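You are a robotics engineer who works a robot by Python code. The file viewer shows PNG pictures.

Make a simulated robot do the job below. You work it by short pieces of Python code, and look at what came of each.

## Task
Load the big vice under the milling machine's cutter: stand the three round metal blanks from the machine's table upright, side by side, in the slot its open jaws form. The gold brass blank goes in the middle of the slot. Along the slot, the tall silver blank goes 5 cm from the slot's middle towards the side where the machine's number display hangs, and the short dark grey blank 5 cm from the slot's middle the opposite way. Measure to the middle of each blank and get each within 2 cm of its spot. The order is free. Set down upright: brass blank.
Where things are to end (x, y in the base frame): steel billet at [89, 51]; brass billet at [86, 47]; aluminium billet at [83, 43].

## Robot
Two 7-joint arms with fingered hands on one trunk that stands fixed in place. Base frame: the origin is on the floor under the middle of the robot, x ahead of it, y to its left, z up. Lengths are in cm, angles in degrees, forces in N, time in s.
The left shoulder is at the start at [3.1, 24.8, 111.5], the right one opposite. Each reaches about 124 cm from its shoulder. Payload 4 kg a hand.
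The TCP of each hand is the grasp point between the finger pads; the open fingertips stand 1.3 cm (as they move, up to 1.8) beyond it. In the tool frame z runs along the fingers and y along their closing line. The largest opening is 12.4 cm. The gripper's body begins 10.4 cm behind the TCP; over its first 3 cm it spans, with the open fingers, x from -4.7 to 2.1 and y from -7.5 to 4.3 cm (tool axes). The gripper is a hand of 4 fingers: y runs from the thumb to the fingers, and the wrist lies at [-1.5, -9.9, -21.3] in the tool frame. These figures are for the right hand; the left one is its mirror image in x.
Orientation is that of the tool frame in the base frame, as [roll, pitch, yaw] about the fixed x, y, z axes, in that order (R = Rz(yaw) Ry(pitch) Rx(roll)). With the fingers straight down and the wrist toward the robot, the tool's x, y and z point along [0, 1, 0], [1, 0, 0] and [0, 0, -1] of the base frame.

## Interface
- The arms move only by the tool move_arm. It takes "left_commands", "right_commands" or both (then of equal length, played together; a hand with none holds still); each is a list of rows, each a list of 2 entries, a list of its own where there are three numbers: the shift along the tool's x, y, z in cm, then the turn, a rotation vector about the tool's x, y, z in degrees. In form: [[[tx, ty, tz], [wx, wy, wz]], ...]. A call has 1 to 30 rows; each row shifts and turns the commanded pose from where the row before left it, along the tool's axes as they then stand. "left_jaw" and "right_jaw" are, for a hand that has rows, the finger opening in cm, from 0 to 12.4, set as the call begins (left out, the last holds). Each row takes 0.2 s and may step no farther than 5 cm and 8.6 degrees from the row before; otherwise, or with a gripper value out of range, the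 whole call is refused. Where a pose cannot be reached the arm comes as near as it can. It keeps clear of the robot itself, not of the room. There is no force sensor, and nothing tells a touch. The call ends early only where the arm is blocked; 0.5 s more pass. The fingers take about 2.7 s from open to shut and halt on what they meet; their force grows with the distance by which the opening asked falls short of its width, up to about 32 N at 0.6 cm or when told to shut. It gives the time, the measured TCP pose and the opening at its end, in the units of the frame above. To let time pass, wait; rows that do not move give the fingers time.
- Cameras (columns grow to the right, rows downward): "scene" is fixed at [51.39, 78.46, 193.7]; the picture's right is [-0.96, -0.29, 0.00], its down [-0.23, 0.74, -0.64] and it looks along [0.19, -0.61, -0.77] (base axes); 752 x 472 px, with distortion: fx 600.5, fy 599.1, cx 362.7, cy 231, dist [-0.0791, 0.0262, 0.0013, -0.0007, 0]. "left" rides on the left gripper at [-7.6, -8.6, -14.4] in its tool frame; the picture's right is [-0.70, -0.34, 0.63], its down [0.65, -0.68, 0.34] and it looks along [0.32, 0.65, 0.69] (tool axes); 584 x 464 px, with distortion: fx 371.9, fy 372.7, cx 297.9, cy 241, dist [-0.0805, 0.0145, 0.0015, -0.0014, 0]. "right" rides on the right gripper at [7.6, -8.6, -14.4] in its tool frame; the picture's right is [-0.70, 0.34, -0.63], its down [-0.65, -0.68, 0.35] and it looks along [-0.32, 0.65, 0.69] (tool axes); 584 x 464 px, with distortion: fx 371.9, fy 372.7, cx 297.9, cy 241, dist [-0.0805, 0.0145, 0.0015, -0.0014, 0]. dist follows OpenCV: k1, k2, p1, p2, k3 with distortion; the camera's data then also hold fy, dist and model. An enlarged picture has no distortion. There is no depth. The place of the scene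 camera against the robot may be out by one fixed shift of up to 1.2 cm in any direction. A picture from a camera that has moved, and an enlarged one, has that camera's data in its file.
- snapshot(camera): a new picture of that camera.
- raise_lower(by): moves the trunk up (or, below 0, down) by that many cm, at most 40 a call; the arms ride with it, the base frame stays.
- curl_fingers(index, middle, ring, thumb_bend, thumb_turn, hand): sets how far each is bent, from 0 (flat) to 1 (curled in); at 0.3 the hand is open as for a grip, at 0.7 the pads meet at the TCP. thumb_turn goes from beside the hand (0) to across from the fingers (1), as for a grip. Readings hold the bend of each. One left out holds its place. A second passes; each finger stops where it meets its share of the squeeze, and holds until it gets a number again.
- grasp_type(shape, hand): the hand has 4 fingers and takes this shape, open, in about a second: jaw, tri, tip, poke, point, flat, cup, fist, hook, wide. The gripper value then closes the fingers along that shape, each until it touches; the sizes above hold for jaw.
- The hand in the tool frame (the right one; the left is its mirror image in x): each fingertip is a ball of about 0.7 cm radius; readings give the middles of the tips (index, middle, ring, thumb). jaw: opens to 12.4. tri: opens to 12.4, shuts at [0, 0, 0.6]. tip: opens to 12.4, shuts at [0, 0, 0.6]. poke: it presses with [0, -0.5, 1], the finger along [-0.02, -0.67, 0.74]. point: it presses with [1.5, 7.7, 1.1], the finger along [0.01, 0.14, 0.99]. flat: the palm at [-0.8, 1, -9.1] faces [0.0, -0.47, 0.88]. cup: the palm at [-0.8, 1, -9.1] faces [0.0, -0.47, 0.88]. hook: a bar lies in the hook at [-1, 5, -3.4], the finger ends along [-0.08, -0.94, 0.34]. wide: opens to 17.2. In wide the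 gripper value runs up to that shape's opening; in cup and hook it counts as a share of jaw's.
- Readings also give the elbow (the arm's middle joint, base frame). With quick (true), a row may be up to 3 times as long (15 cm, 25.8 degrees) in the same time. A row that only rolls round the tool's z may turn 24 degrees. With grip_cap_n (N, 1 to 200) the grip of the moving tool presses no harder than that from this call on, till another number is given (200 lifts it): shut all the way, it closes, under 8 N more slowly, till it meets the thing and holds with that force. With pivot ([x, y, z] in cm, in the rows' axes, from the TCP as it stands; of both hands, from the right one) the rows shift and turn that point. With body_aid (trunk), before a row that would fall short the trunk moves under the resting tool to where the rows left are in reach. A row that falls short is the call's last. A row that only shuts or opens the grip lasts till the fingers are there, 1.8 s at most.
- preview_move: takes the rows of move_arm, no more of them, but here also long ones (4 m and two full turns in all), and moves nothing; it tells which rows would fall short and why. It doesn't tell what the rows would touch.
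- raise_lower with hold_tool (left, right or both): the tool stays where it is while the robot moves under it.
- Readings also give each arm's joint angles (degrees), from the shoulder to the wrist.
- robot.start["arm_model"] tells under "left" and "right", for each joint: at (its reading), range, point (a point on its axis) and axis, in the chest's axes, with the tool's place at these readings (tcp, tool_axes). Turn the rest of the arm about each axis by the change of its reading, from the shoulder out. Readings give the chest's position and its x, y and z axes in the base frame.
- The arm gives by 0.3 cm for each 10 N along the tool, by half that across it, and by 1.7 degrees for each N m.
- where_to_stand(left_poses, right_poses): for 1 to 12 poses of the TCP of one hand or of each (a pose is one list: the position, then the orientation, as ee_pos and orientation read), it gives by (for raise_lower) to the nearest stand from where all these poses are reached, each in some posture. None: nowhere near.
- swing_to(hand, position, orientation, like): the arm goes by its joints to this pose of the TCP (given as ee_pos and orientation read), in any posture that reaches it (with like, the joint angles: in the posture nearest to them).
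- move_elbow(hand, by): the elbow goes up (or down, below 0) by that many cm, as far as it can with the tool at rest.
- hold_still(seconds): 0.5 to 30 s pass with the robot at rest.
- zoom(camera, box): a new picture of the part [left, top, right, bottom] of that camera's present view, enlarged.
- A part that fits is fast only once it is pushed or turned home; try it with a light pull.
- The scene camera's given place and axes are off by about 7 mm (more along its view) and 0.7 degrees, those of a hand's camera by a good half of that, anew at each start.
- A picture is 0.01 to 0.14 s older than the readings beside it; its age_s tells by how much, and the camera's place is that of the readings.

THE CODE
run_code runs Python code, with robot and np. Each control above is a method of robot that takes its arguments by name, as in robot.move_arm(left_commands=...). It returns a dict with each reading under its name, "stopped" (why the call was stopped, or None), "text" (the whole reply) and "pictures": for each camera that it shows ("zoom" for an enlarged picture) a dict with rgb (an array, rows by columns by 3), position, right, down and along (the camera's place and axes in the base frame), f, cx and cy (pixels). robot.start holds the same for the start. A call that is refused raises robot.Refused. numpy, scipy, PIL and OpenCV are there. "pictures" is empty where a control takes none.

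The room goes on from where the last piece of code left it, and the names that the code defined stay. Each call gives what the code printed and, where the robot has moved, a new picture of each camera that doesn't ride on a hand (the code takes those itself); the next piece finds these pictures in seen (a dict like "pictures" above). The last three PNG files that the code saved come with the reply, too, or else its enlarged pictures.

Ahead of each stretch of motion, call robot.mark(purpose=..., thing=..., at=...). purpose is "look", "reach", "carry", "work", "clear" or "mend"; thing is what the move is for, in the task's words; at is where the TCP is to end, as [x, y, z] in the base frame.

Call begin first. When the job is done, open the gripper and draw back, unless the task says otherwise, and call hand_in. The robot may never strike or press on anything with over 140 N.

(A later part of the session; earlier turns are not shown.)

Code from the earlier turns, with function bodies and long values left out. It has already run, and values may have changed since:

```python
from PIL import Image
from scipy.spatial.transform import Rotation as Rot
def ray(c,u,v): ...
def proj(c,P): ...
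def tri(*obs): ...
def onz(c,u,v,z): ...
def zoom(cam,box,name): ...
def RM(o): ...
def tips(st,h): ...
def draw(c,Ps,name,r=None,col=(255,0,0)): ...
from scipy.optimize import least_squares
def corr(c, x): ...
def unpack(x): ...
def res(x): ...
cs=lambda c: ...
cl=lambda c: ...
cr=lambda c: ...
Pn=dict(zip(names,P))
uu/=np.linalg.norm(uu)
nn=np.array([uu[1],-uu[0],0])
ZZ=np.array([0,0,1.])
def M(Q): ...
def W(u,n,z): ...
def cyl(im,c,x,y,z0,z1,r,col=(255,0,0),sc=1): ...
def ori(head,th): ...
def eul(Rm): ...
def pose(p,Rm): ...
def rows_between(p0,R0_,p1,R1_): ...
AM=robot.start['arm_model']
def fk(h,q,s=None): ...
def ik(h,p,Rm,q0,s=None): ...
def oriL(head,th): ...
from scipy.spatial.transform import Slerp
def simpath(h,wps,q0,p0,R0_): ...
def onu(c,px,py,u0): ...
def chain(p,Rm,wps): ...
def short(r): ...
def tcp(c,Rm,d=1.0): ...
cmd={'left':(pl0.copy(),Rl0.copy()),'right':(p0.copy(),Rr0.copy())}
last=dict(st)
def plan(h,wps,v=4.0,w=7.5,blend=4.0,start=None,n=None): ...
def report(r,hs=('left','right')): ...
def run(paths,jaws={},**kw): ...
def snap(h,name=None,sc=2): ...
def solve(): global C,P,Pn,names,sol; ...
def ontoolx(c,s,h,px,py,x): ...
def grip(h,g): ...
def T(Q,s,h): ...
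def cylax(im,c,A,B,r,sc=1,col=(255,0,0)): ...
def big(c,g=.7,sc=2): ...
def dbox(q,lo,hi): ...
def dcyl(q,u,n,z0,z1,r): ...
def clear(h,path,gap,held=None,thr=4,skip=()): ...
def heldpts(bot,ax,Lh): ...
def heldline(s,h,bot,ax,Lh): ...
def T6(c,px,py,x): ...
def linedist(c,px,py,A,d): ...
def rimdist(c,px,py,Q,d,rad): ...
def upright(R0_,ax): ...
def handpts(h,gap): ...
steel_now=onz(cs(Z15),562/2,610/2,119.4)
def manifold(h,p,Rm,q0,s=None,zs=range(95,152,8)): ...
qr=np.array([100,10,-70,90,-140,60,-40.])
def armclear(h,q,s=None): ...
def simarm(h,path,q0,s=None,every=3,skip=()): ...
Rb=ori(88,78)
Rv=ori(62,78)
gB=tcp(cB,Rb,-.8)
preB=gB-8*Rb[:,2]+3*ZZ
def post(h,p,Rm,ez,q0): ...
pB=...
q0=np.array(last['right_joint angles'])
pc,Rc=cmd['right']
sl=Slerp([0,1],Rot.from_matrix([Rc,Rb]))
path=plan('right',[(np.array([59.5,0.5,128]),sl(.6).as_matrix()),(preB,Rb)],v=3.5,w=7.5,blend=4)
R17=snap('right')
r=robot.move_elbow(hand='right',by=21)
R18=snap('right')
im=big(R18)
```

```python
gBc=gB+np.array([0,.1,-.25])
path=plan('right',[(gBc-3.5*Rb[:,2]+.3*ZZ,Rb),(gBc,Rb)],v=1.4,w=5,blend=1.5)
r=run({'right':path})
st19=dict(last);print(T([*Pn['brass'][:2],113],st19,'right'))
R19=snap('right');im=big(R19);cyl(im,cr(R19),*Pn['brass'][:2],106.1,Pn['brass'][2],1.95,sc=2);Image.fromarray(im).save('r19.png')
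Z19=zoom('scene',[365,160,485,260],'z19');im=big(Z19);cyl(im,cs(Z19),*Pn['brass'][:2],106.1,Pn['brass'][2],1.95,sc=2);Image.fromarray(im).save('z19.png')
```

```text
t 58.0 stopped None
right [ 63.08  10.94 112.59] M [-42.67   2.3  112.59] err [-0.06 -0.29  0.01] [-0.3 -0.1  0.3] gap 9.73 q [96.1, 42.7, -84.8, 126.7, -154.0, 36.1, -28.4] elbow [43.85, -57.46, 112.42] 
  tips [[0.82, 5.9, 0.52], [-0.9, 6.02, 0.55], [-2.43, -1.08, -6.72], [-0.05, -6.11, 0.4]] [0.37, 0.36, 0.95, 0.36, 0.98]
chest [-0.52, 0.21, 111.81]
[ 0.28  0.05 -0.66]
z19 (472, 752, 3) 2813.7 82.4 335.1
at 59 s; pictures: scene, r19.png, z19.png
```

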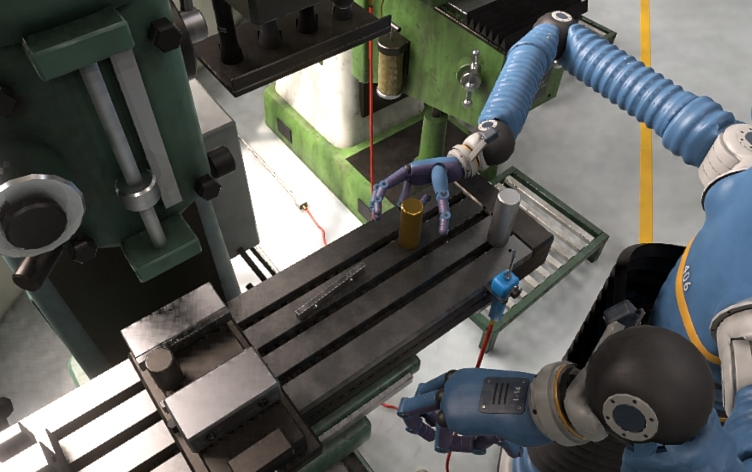

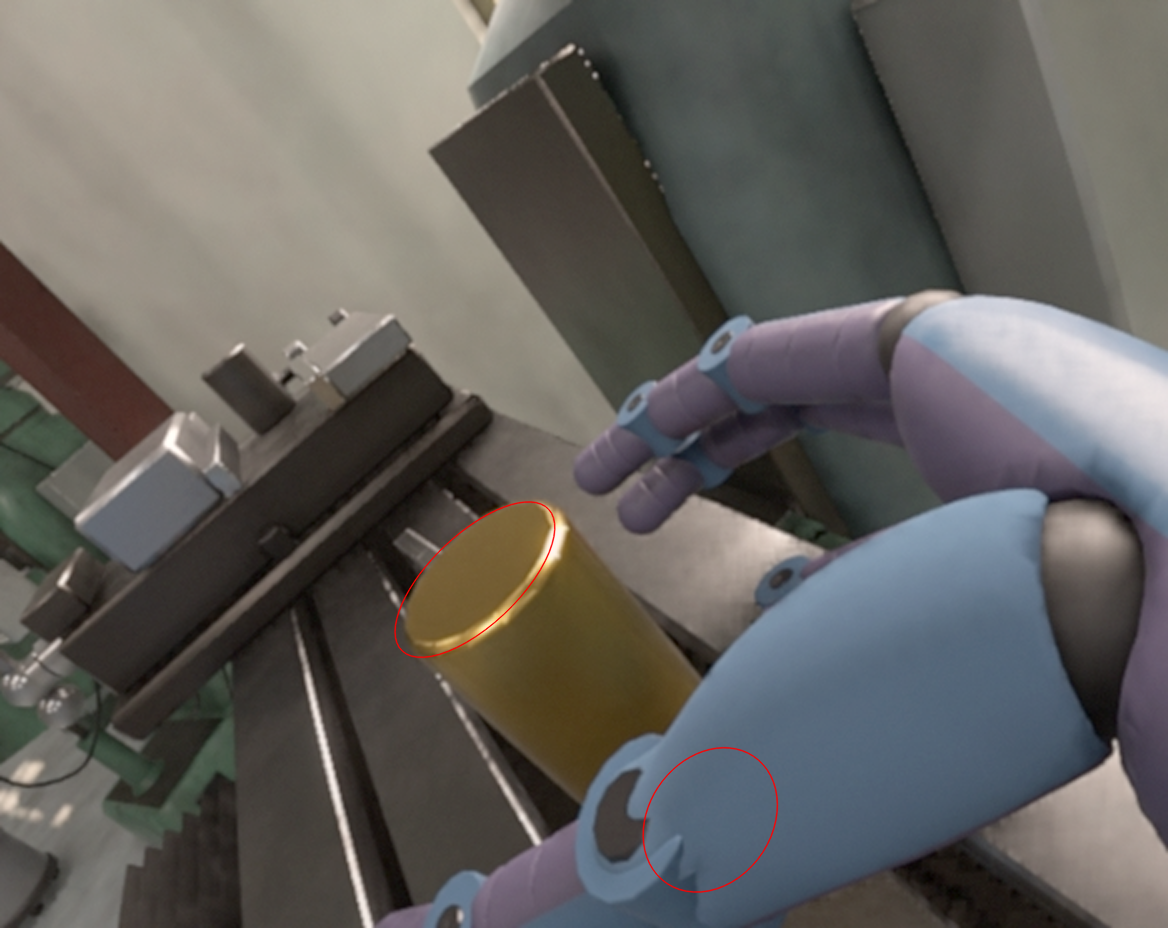

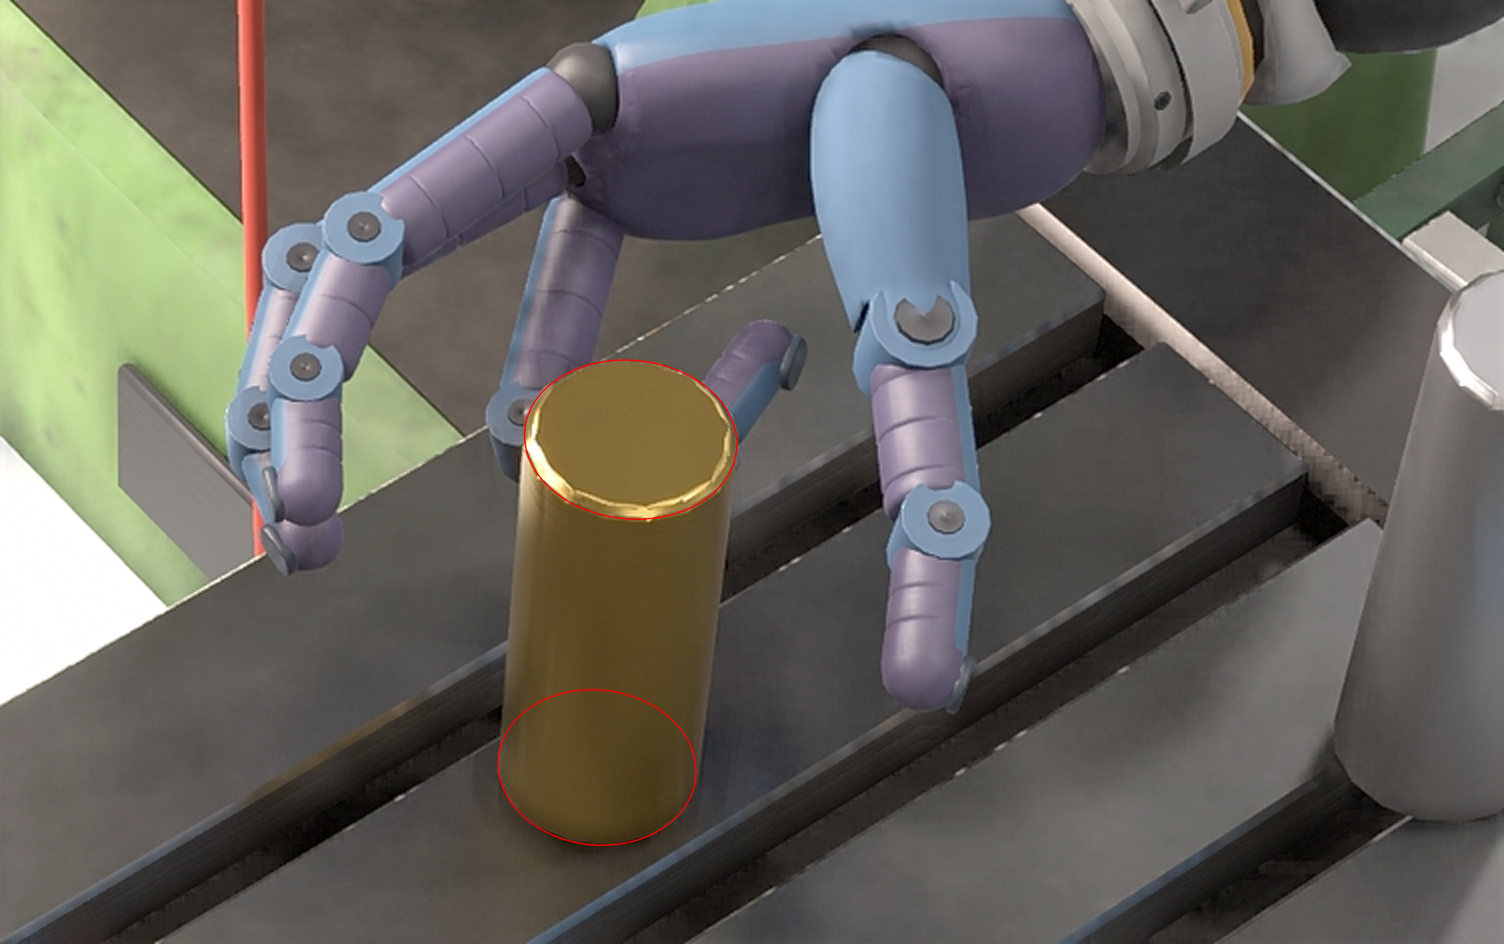

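```python
r=grip('right',0.0)
r=robot.hold_still(seconds=1.5);report(r,('right',))
st20=dict(last)
R20=snap('right');im=big(R20);cyl(im,cr(R20),*Pn['brass'][:2],106.1,Pn['brass'][2],1.95,sc=2);Image.fromarray(im).save('r20.png')
Z20=zoom('scene',[365,160,485,260],'z20');im=big(Z20);cyl(im,cs(Z20),*Pn['brass'][:2],106.1,Pn['brass'][2],1.95,sc=2);Image.fromarray(im).save('z20.png')
```

```text
t 64.1 stopped None
right [ 62.99  11.05 112.81] M [-42.63   2.16 112.81] err [-0.15 -0.18  0.23] [-0.2 -0.1  0.4] gap 4.49 q [96.1, 42.7, -84.8, 126.8, -154.1, 36.1, -28.4] elbow [43.85, -57.46, 112.42] 
  tips [[0.89, 2.21, 0.49], [-0.92, 2.42, 0.5], [-2.36, -1.07, -7.02], [-0.17, -3.37, 0.84]] [0.6, 0.59, 0.97, 0.51, 1.0]
chest [-0.5, 0.23, 111.79]
t 65.6 stopped None
right [ 63.06  11.   112.84] M [-42.63   2.25 112.84] err [-0.08 -0.23  0.26] [-0.2 -0.4  0.3] gap 4.1 q [96.1, 42.7, -84.8, 126.8, -154.3, 36.1, -28.4] elbow [43.62, -57.35, 112.41] 
  tips [[0.8, 2.24, 0.47], [-0.75, 2.5, 0.54], [-2.36, -0.54, -8.01], [-0.01, -3.1, 0.81]] [0.6, 0.58, 1.0, 0.53, 1.0]
chest [-0.52, 0.22, 111.79]
z20 (472, 752, 3) 2813.7 82.4 335.1
at 66 s; pictures: scene, r20.png, z20.png
```

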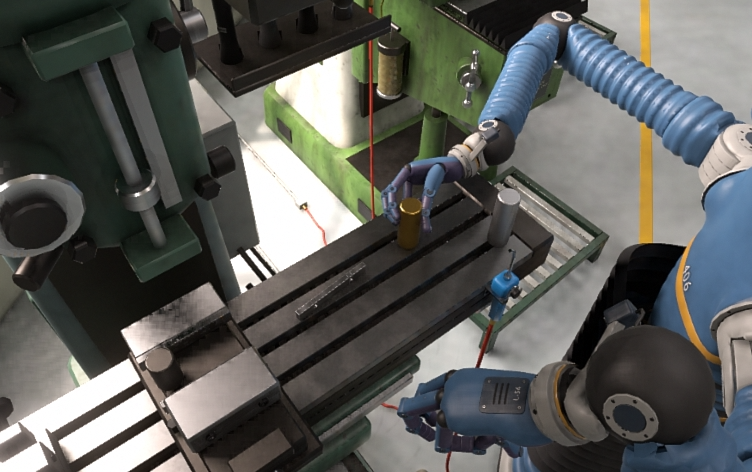

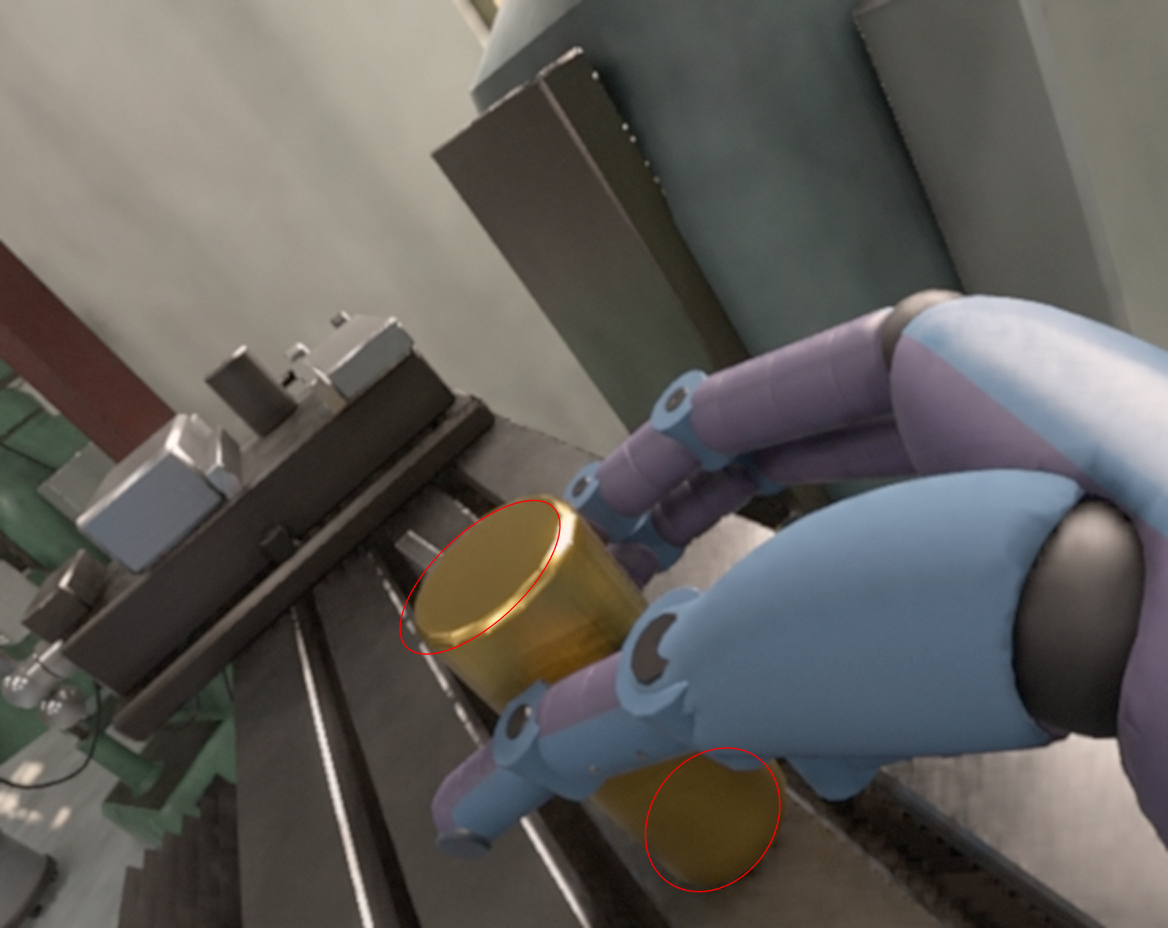

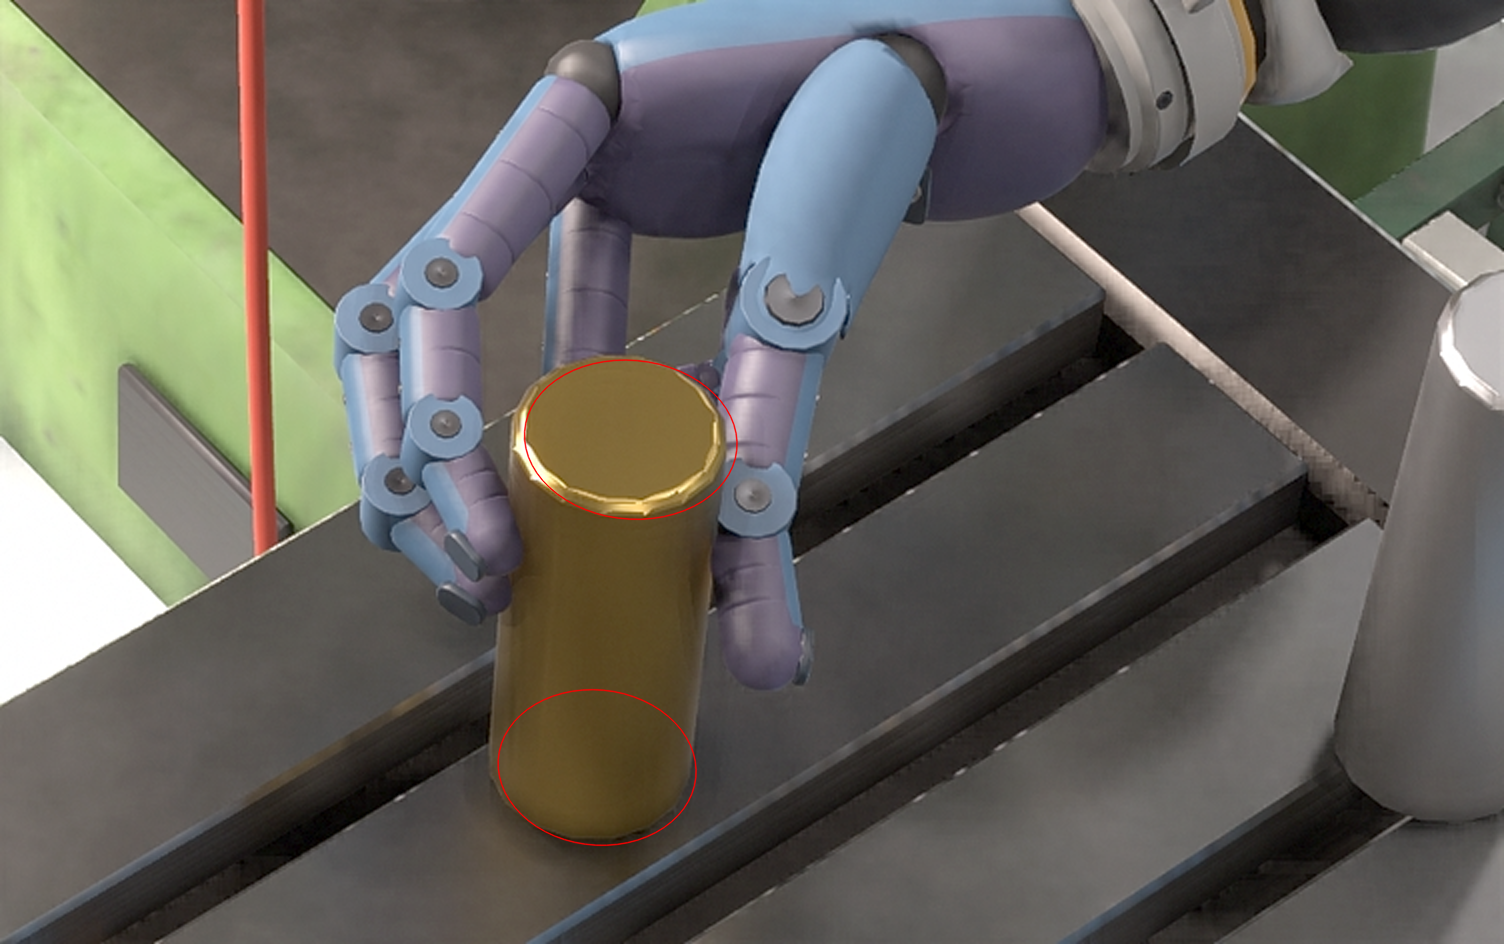

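```python
botB=T([63.33,10.32,106.05],st20,'right');axB=RM(st20['right_orientation']).T@(-ZZ);LB=9.8
Rv=upright(ori(58,78),axB);spotB=W(-.2,-.3,113.45);pB=spotB-Rv@botB
pc,Rc=cmd['right']
robot.mark(purpose='carry',thing='gold brass blank',at=[float(a) for a in pB])
r=run({'right':plan('right',[(pc+1.8*ZZ,Rc)],v=1.0)})
st21=dict(last);R21=snap('right');b,t=heldline(st21,'right',botB,axB,LB);print(b,t)
im=big(R21);cylax(im,cr(R21),b,t,1.95,2);Image.fromarray(im).save('r21.png')
Z21=zoom('scene',[365,160,485,260],'z21');im=big(Z21);cylax(im,cs(Z21),b,t,1.95,2);Image.fromarray(im).save('z21.png')
AM['right']['range'][4][0]=-154.5
pc,Rc=cmd['right'];sl=Slerp([0,1],Rot.from_matrix([Rc,Rv]))
wp=[(pc+8.5*ZZ+1.5*uu,Rc),(pB+4.5*ZZ-24*uu+1*nn,sl(.6).as_matrix()),(pB+3.8*ZZ-10*uu,Rv),(pB+3.2*ZZ-.5*uu,Rv)]
path=plan('right',wp,v=3.2,w=6,blend=3);clear('right',path,4,heldpts(botB,axB,LB),thr=7,skip=('brass',))
q=simarm('right',path+[(pB,Rv)],last['right_joint angles'],skip=('brass',))
print(short(robot.preview_move(right_commands=chain(pc,Rc,path+[(pB,Rv)]))))
```

```text
t 67.2 stopped None
right [ 63.14  11.   114.61] M [-42.58   2.32 114.61] err [ 0.   -0.23  0.23] [ 0.1 -0.1  0.4] gap 5.84 q [97.5, 42.6, -84.1, 126.5, -151.8, 36.3, -28.7] elbow [43.72, -57.35, 113.57] 
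  tips [[0.82, 2.3, 0.56], [-0.83, 2.54, 0.62], [-2.36, -0.54, -8.01], [-0.12, -2.72, 0.88]] [0.59, 0.58, 1.0, 0.42, 1.0]
chest [-0.44, 0.31, 111.9]
[ 63.39  10.36 107.82] [ 63.42  10.31 117.62]
z21 (472, 752, 3) 2813.7 82.4 335.1
19 rows {'table': (2.6, 'held', 0), 'bed': (2.8, 'held', 18), 'fixed': (1.4, 'held', 18), 'mplate': (1.9, 'held', 17), 'mjaw': (3.0, 'held', 15), 'alu': (5.7, 'wrist', 6), 'steel': (1.5, 'held', 18)}
  end q [ 109.  -12.  -94.   66. -154.   57.  -13.] err 0.0 elbow [ 52. -11. 123.] {'table': 7.6, 'alu': 2.2, 'lever': 9.5, 'shelf': 16.7}
ok
at 67 s; pictures: scene, r21.png, z21.png
```

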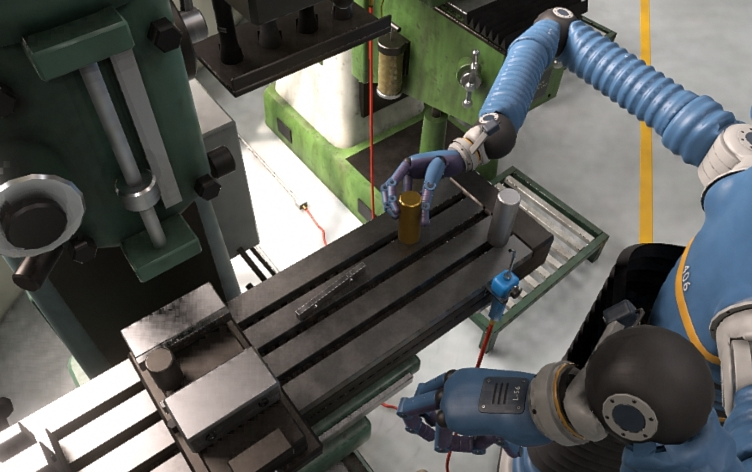

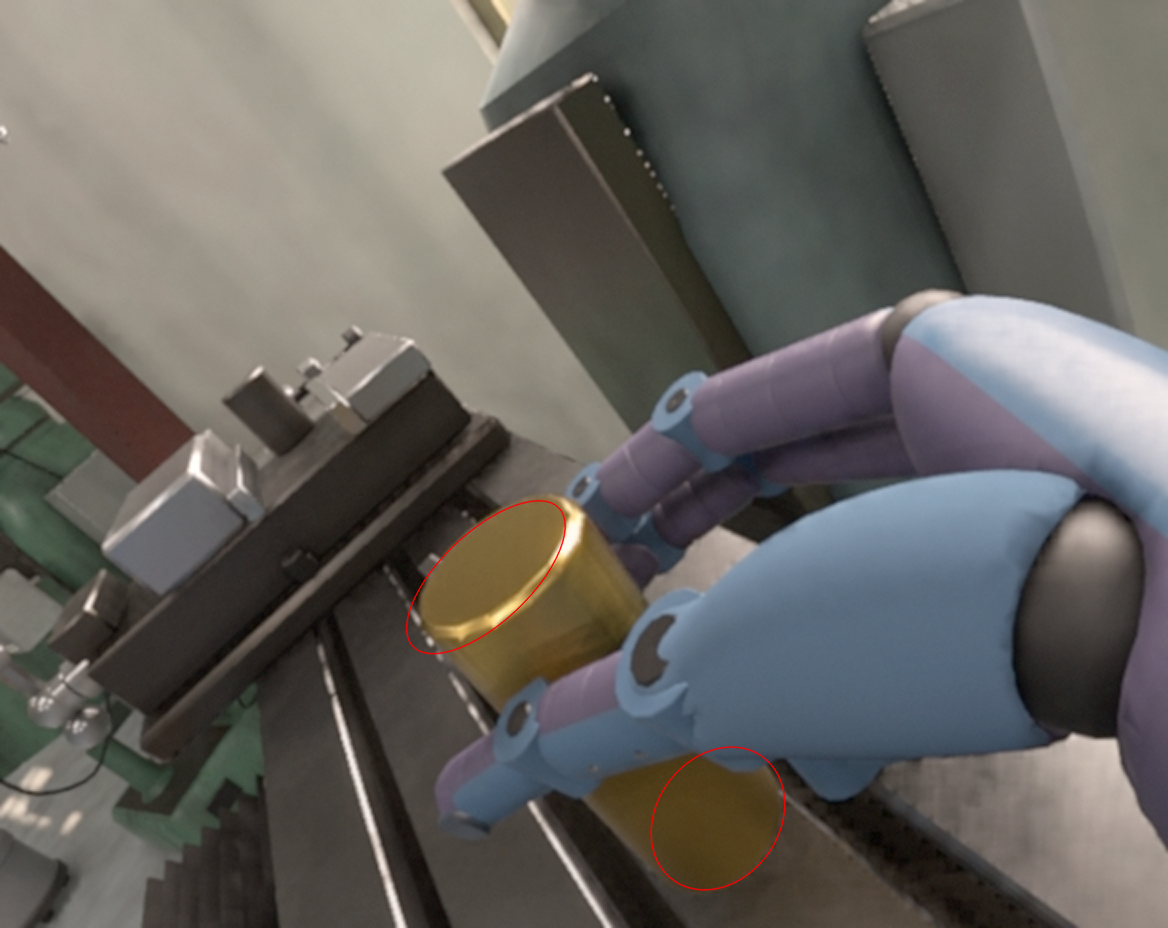

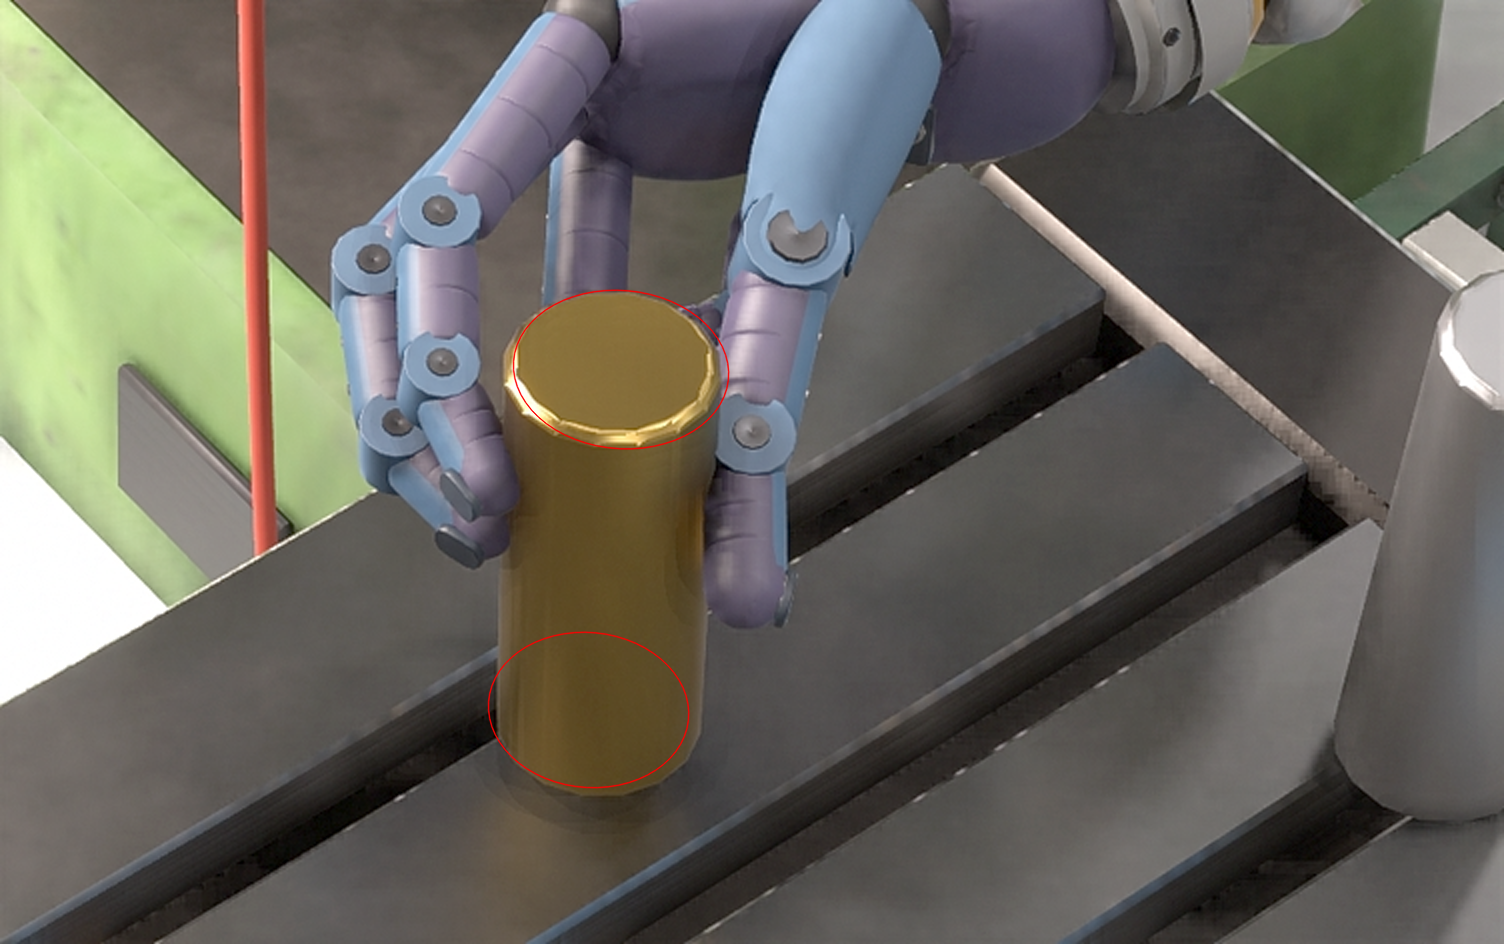

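```python
wp=[(pc+9*ZZ+1.5*uu,Rc),(pB+5*ZZ-24*uu+1*nn,sl(.6).as_matrix()),(pB+4*ZZ-10*uu,Rv),(pB+3.2*ZZ-1.0*uu,Rv)]
path=plan('right',wp,v=2.9,w=6,blend=3)
r=run({'right':path})
print(armclear('right',last['right_joint angles'],last))
st22=dict(last);R22=snap('right');b,t=heldline(st22,'right',botB,axB,LB);print(M(b),M(t))
im=big(R22);cylax(im,cr(R22),b,t,1.95,2);Image.fromarray(im).save('r22.png')
Z22=zoom('scene',[130,270,270,400],'z22');im=big(Z22);cylax(im,cs(Z22),b,t,1.95,2);Image.fromarray(im).save('z22.png')
Z22l=zoom('left',[220,20,400,160],'z22l');im=big(Z22l);cylax(im,cl(Z22l),b,t,1.95,2);Image.fromarray(im).save('z22l.png')
```

```text
t 72.6 stopped None
right [ 84.94  46.75 123.8 ] M [ -0.82  -0.72 123.8 ] err [-0.23 -0.17  0.36] [ 0.2 -0.1 -0.1] gap 3.91 q [109.6, -9.0, -89.8, 70.0, -154.1, 59.8, -16.0] elbow [52.27, -13.1, 124.26] 
  tips [[0.91, 2.3, 0.77], [-0.8, 2.39, 0.57], [-2.36, -0.54, -8.01], [-0.01, -2.72, 0.84]] [0.59, 0.58, 1.0, 0.53, 1.0]
chest [-0.32, 0.72, 111.94]
{'table': 10.0, 'alu': 4.0, 'lever': 11.3, 'shelf': 16.7, 'brass': 4.2}
[ -1.45  -0.38 117.01] [ -1.48  -0.38 126.81]
z22 (472, 752, 3) 2132.7 960.5 -139.1
z22l (462, 584, 3) 1161.6 251.3 715.5
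at 73 s; pictures: scene, r22.png, z22.png, z22l.png
```

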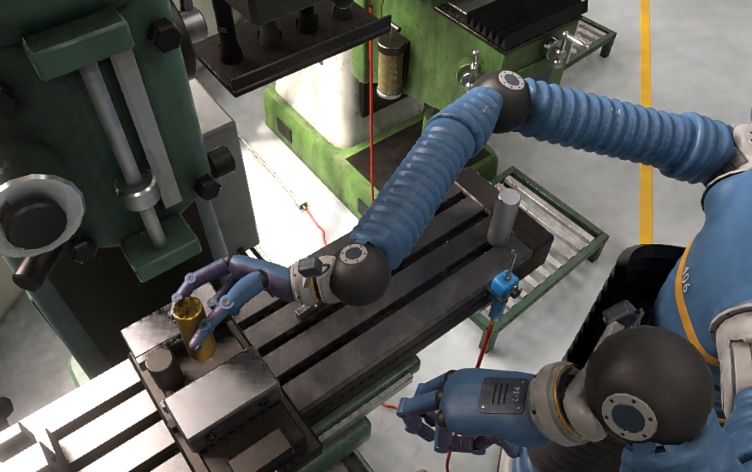

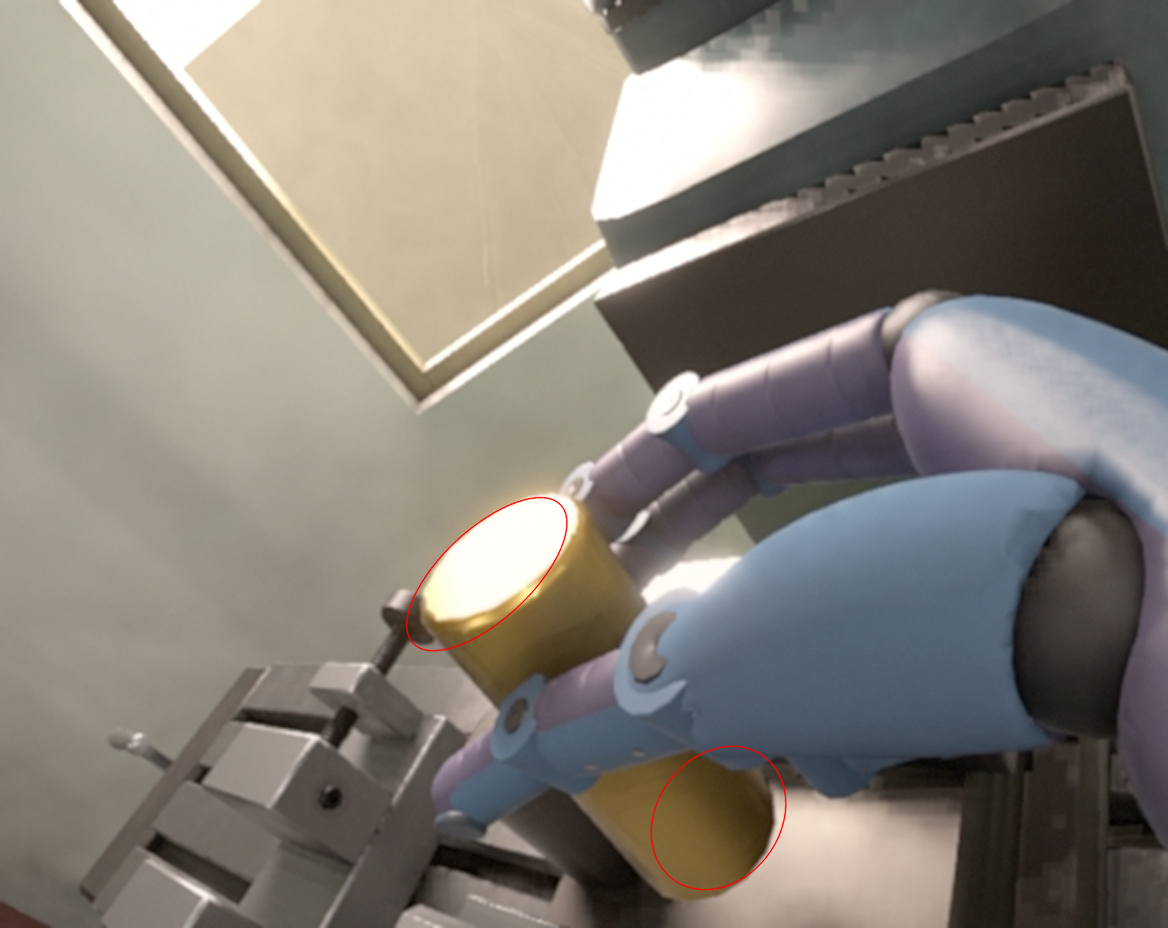

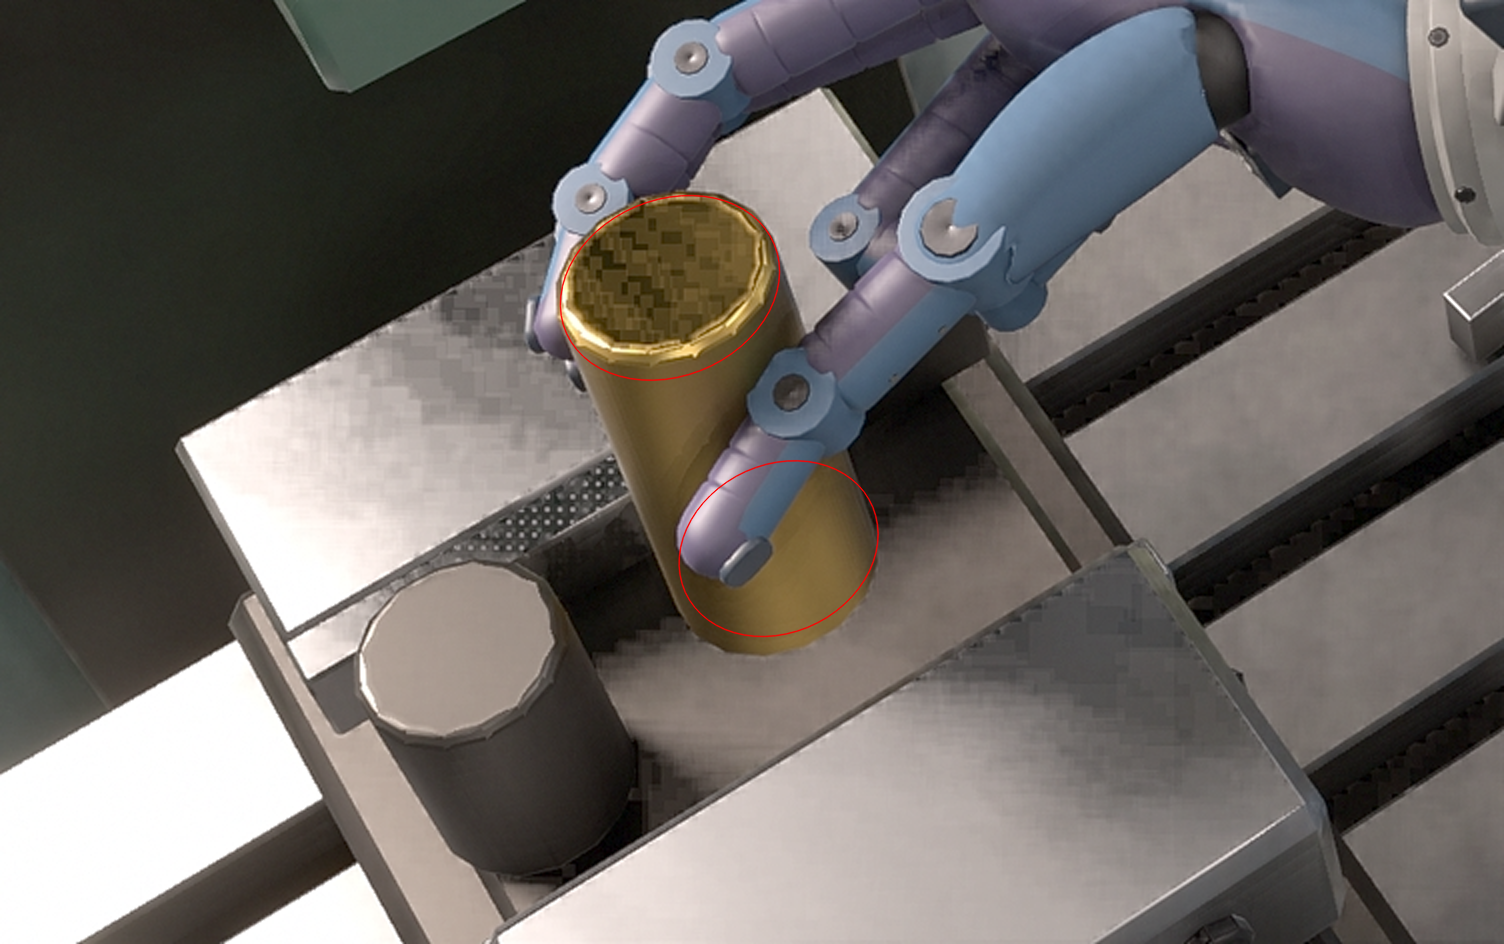

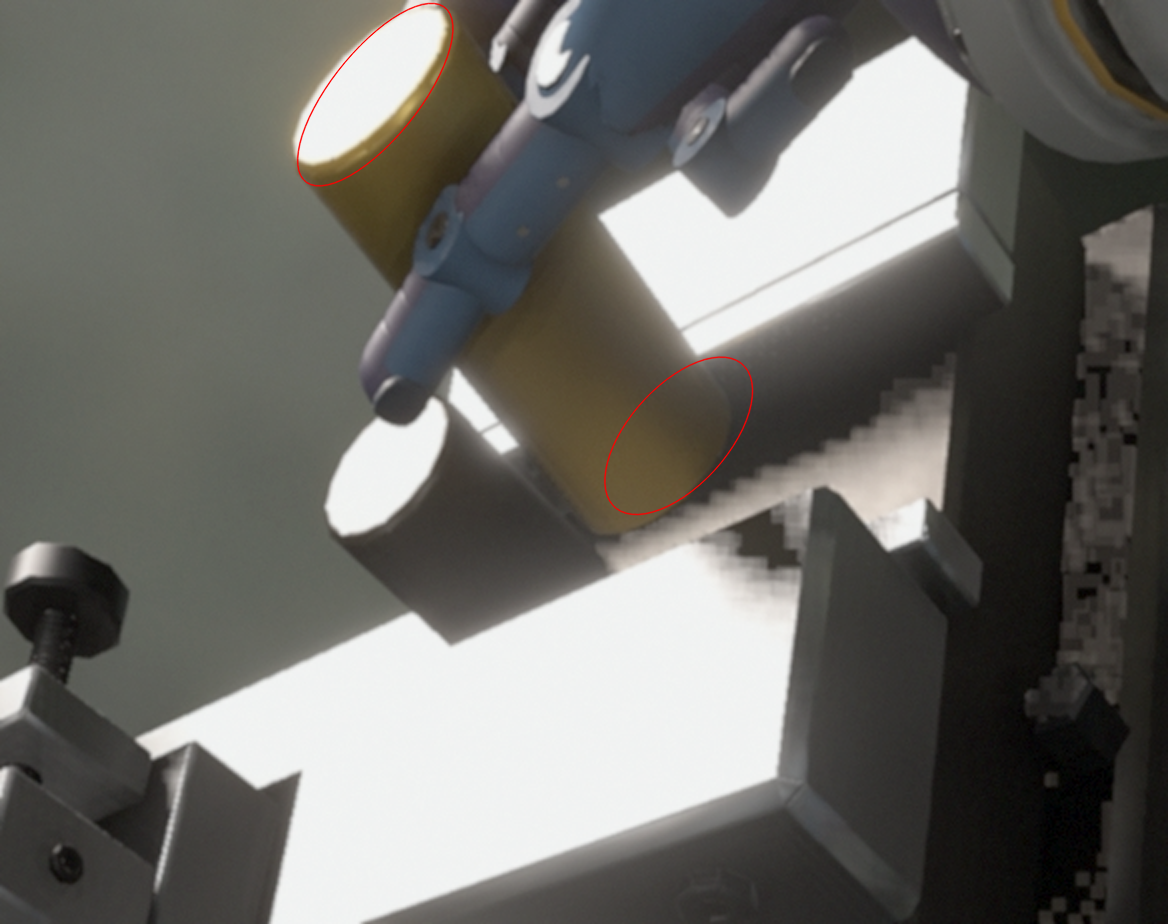

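```python
def fitcyl(sil,tops,t0,r=1.95):
    def f(x):
        d=np.array([x[3],x[4],-1.]);d/=np.linalg.norm(d);A=x[:3]
        o=[linedist(c,a/2-.25,b/2-.25,A,d)-r for c,a,b in sil]
        for c,a,b in tops:
            oo,rr=ray(c,a/2-.25,b/2-.25);o+=list(np.cross(A-oo,rr))
        return o
    s_=least_squares(f,[*t0,0,0]);x=s_.x;d=np.array([x[3],x[4],-1.]);d/=np.linalg.norm(d)
    print('top',x[:3],M(x[:3]),'lean u,n deg',np.degrees([d@uu,d@nn]),s_.fun);return x[:3],d
sil=[(cs(Z22),a,b) for a,b in ((575,360),(680,612),(785,280),(872,525))]+[(cl(Z22l),a,b) for a,b in ((305,180),(400,290),(520,448),(460,28),(600,213),(697,353))]
silr=[(cr(R22),a,b) for a,b in ((432,638),(500,708),(580,795),(665,890),(585,515),(645,597))]
tops=[(cs(Z22),666,273),(cl(Z22l),372,85)]
tB,dB=fitcyl(sil,tops,t);tB,dB=fitcyl(sil+silr,tops,t)
tS,dS=fitcyl([(cs(Z22),a,b) for a,b in ((365,712),(445,840),(565,605),(632,740))]+[(cl(Z22l),a,b) for a,b in ((335,535),(450,643),(448,398),(515,470))],[(cs(Z22),457,648),(cl(Z22l),386,466)],steel_now)
print(M(tB+9.8*dB))
```

```text
top [ 84.93  45.94 126.94] [ -1.49  -0.26 126.94] lean u,n deg [ 2.01 -5.21] [ 0.02  0.02  0.    0.02  0.05 -0.05  0.06 -0.07  0.05  0.02 -0.07 -0.02 -0.03 -0.01  0.05 -0.01]
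top [ 85.09  45.86 126.81] [ -1.45  -0.08 126.81] lean u,n deg [ 1.94 -3.58] [-0.05 -0.06  0.08  0.14  0.14  0.09  0.28 -0.15 -0.09 -0.18 -0.07 -0.15 -0.17 -0.13  0.07  0.15 -0.06  0.07 -0.06  0.02 -0.01  0.05]
top [ 88.34  50.99 119.8 ] [  4.61  -0.42 119.8 ] lean u,n deg [-0.15 -1.52] [ 0.    0.    0.07 -0.   -0.03 -0.03 -0.03 -0.05 -0.04 -0.07  0.01  0.02  0.05  0.05]
[ -1.12  -0.69 117.04]
at 73 s; pictures: none, as the robot has not moved
```

```python
d=-ZZ+np.tan(np.radians(2))*uu+np.tan(np.radians(-3.7))*nn;d/=np.linalg.norm(d)
R22m=RM(st22['right_orientation']);axB=R22m.T@d;botB=T(W(-1.48,-.15,126.75)+9.8*d,st22,'right')
pc,Rc=cmd['right'];err=np.array(st22['right_ee_pos'])-pc
Rv2=upright(Rc,axB);pB2=W(-.2,-.3,113.45)-Rv2@botB-err*[1,1,.8]
print(M(pB2),M(pc))
path=plan('right',[(pB2+2.0*ZZ,Rv2),(pB2-.1*ZZ,Rv2)],v=.8,w=1.8,blend=.6);clear('right',path,4,heldpts(botB,axB,LB),thr=3,skip=('brass',))
robot.mark(purpose='carry',thing='gold brass blank',at=[float(a) for a in pB2])
r=run({'right':path})
print(armclear('right',last['right_joint angles'],last))
st23=dict(last);b,t=heldline(st23,'right',botB,axB,LB);print(M(b),M(t))
Z23=zoom('scene',[130,270,270,400],'z23');im=big(Z23);cylax(im,cs(Z23),b,t,1.95,2);Image.fromarray(im).save('z23.png')
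Z23l=zoom('left',[220,20,400,160],'z23l');im=big(Z23l);cylax(im,cl(Z23l),b,t,1.95,2);Image.fromarray(im).save('z23l.png')
Z23r=zoom('right',[270,350,430,464],'z23r');Image.fromarray(big(Z23r)).save('z23r.png')
```

```text
[  0.63  -0.59 119.96] [ -0.55  -0.63 123.44]
8 rows {'bed': (0.0, 'held', 5), 'fixed': (1.1, 'rP', 7), 'mplate': (1.6, 'held', 0), 'mjaw': (1.4, 't', 7), 'steel': (0.7, 'held', 7)}
t 74.5 stopped None
right [ 85.61  47.92 120.42] M [  0.52  -0.85 120.42] err [-0.27  0.07  0.56] [0.1 0.1 0.1] gap 3.76 q [108.6, -10.4, -92.4, 68.3, -156.3, 59.0, -17.1] elbow [52.19, -11.65, 123.07] 
  tips [[0.92, 2.36, 0.65], [-0.82, 2.38, 0.64], [-2.36, -0.54, -8.01], [0.05, -2.89, 0.91]] [0.59, 0.58, 1.0, 0.53, 1.0]
chest [-0.37, 0.71, 111.96]
{'table': 8.9, 'alu': 2.8, 'lever': 9.9, 'shelf': 18.3, 'brass': 2.2}
[ -0.03  -0.49 113.62] [ -0.03  -0.47 123.42]
z23 (472, 752, 3) 2132.7 960.5 -139.1
z23l (462, 584, 3) 1161.6 251.3 715.5
z23r (462, 584, 3) 1308.8 99.9 -367.5
at 75 s; pictures: scene, z23.png, z23l.png, z23r.png
```

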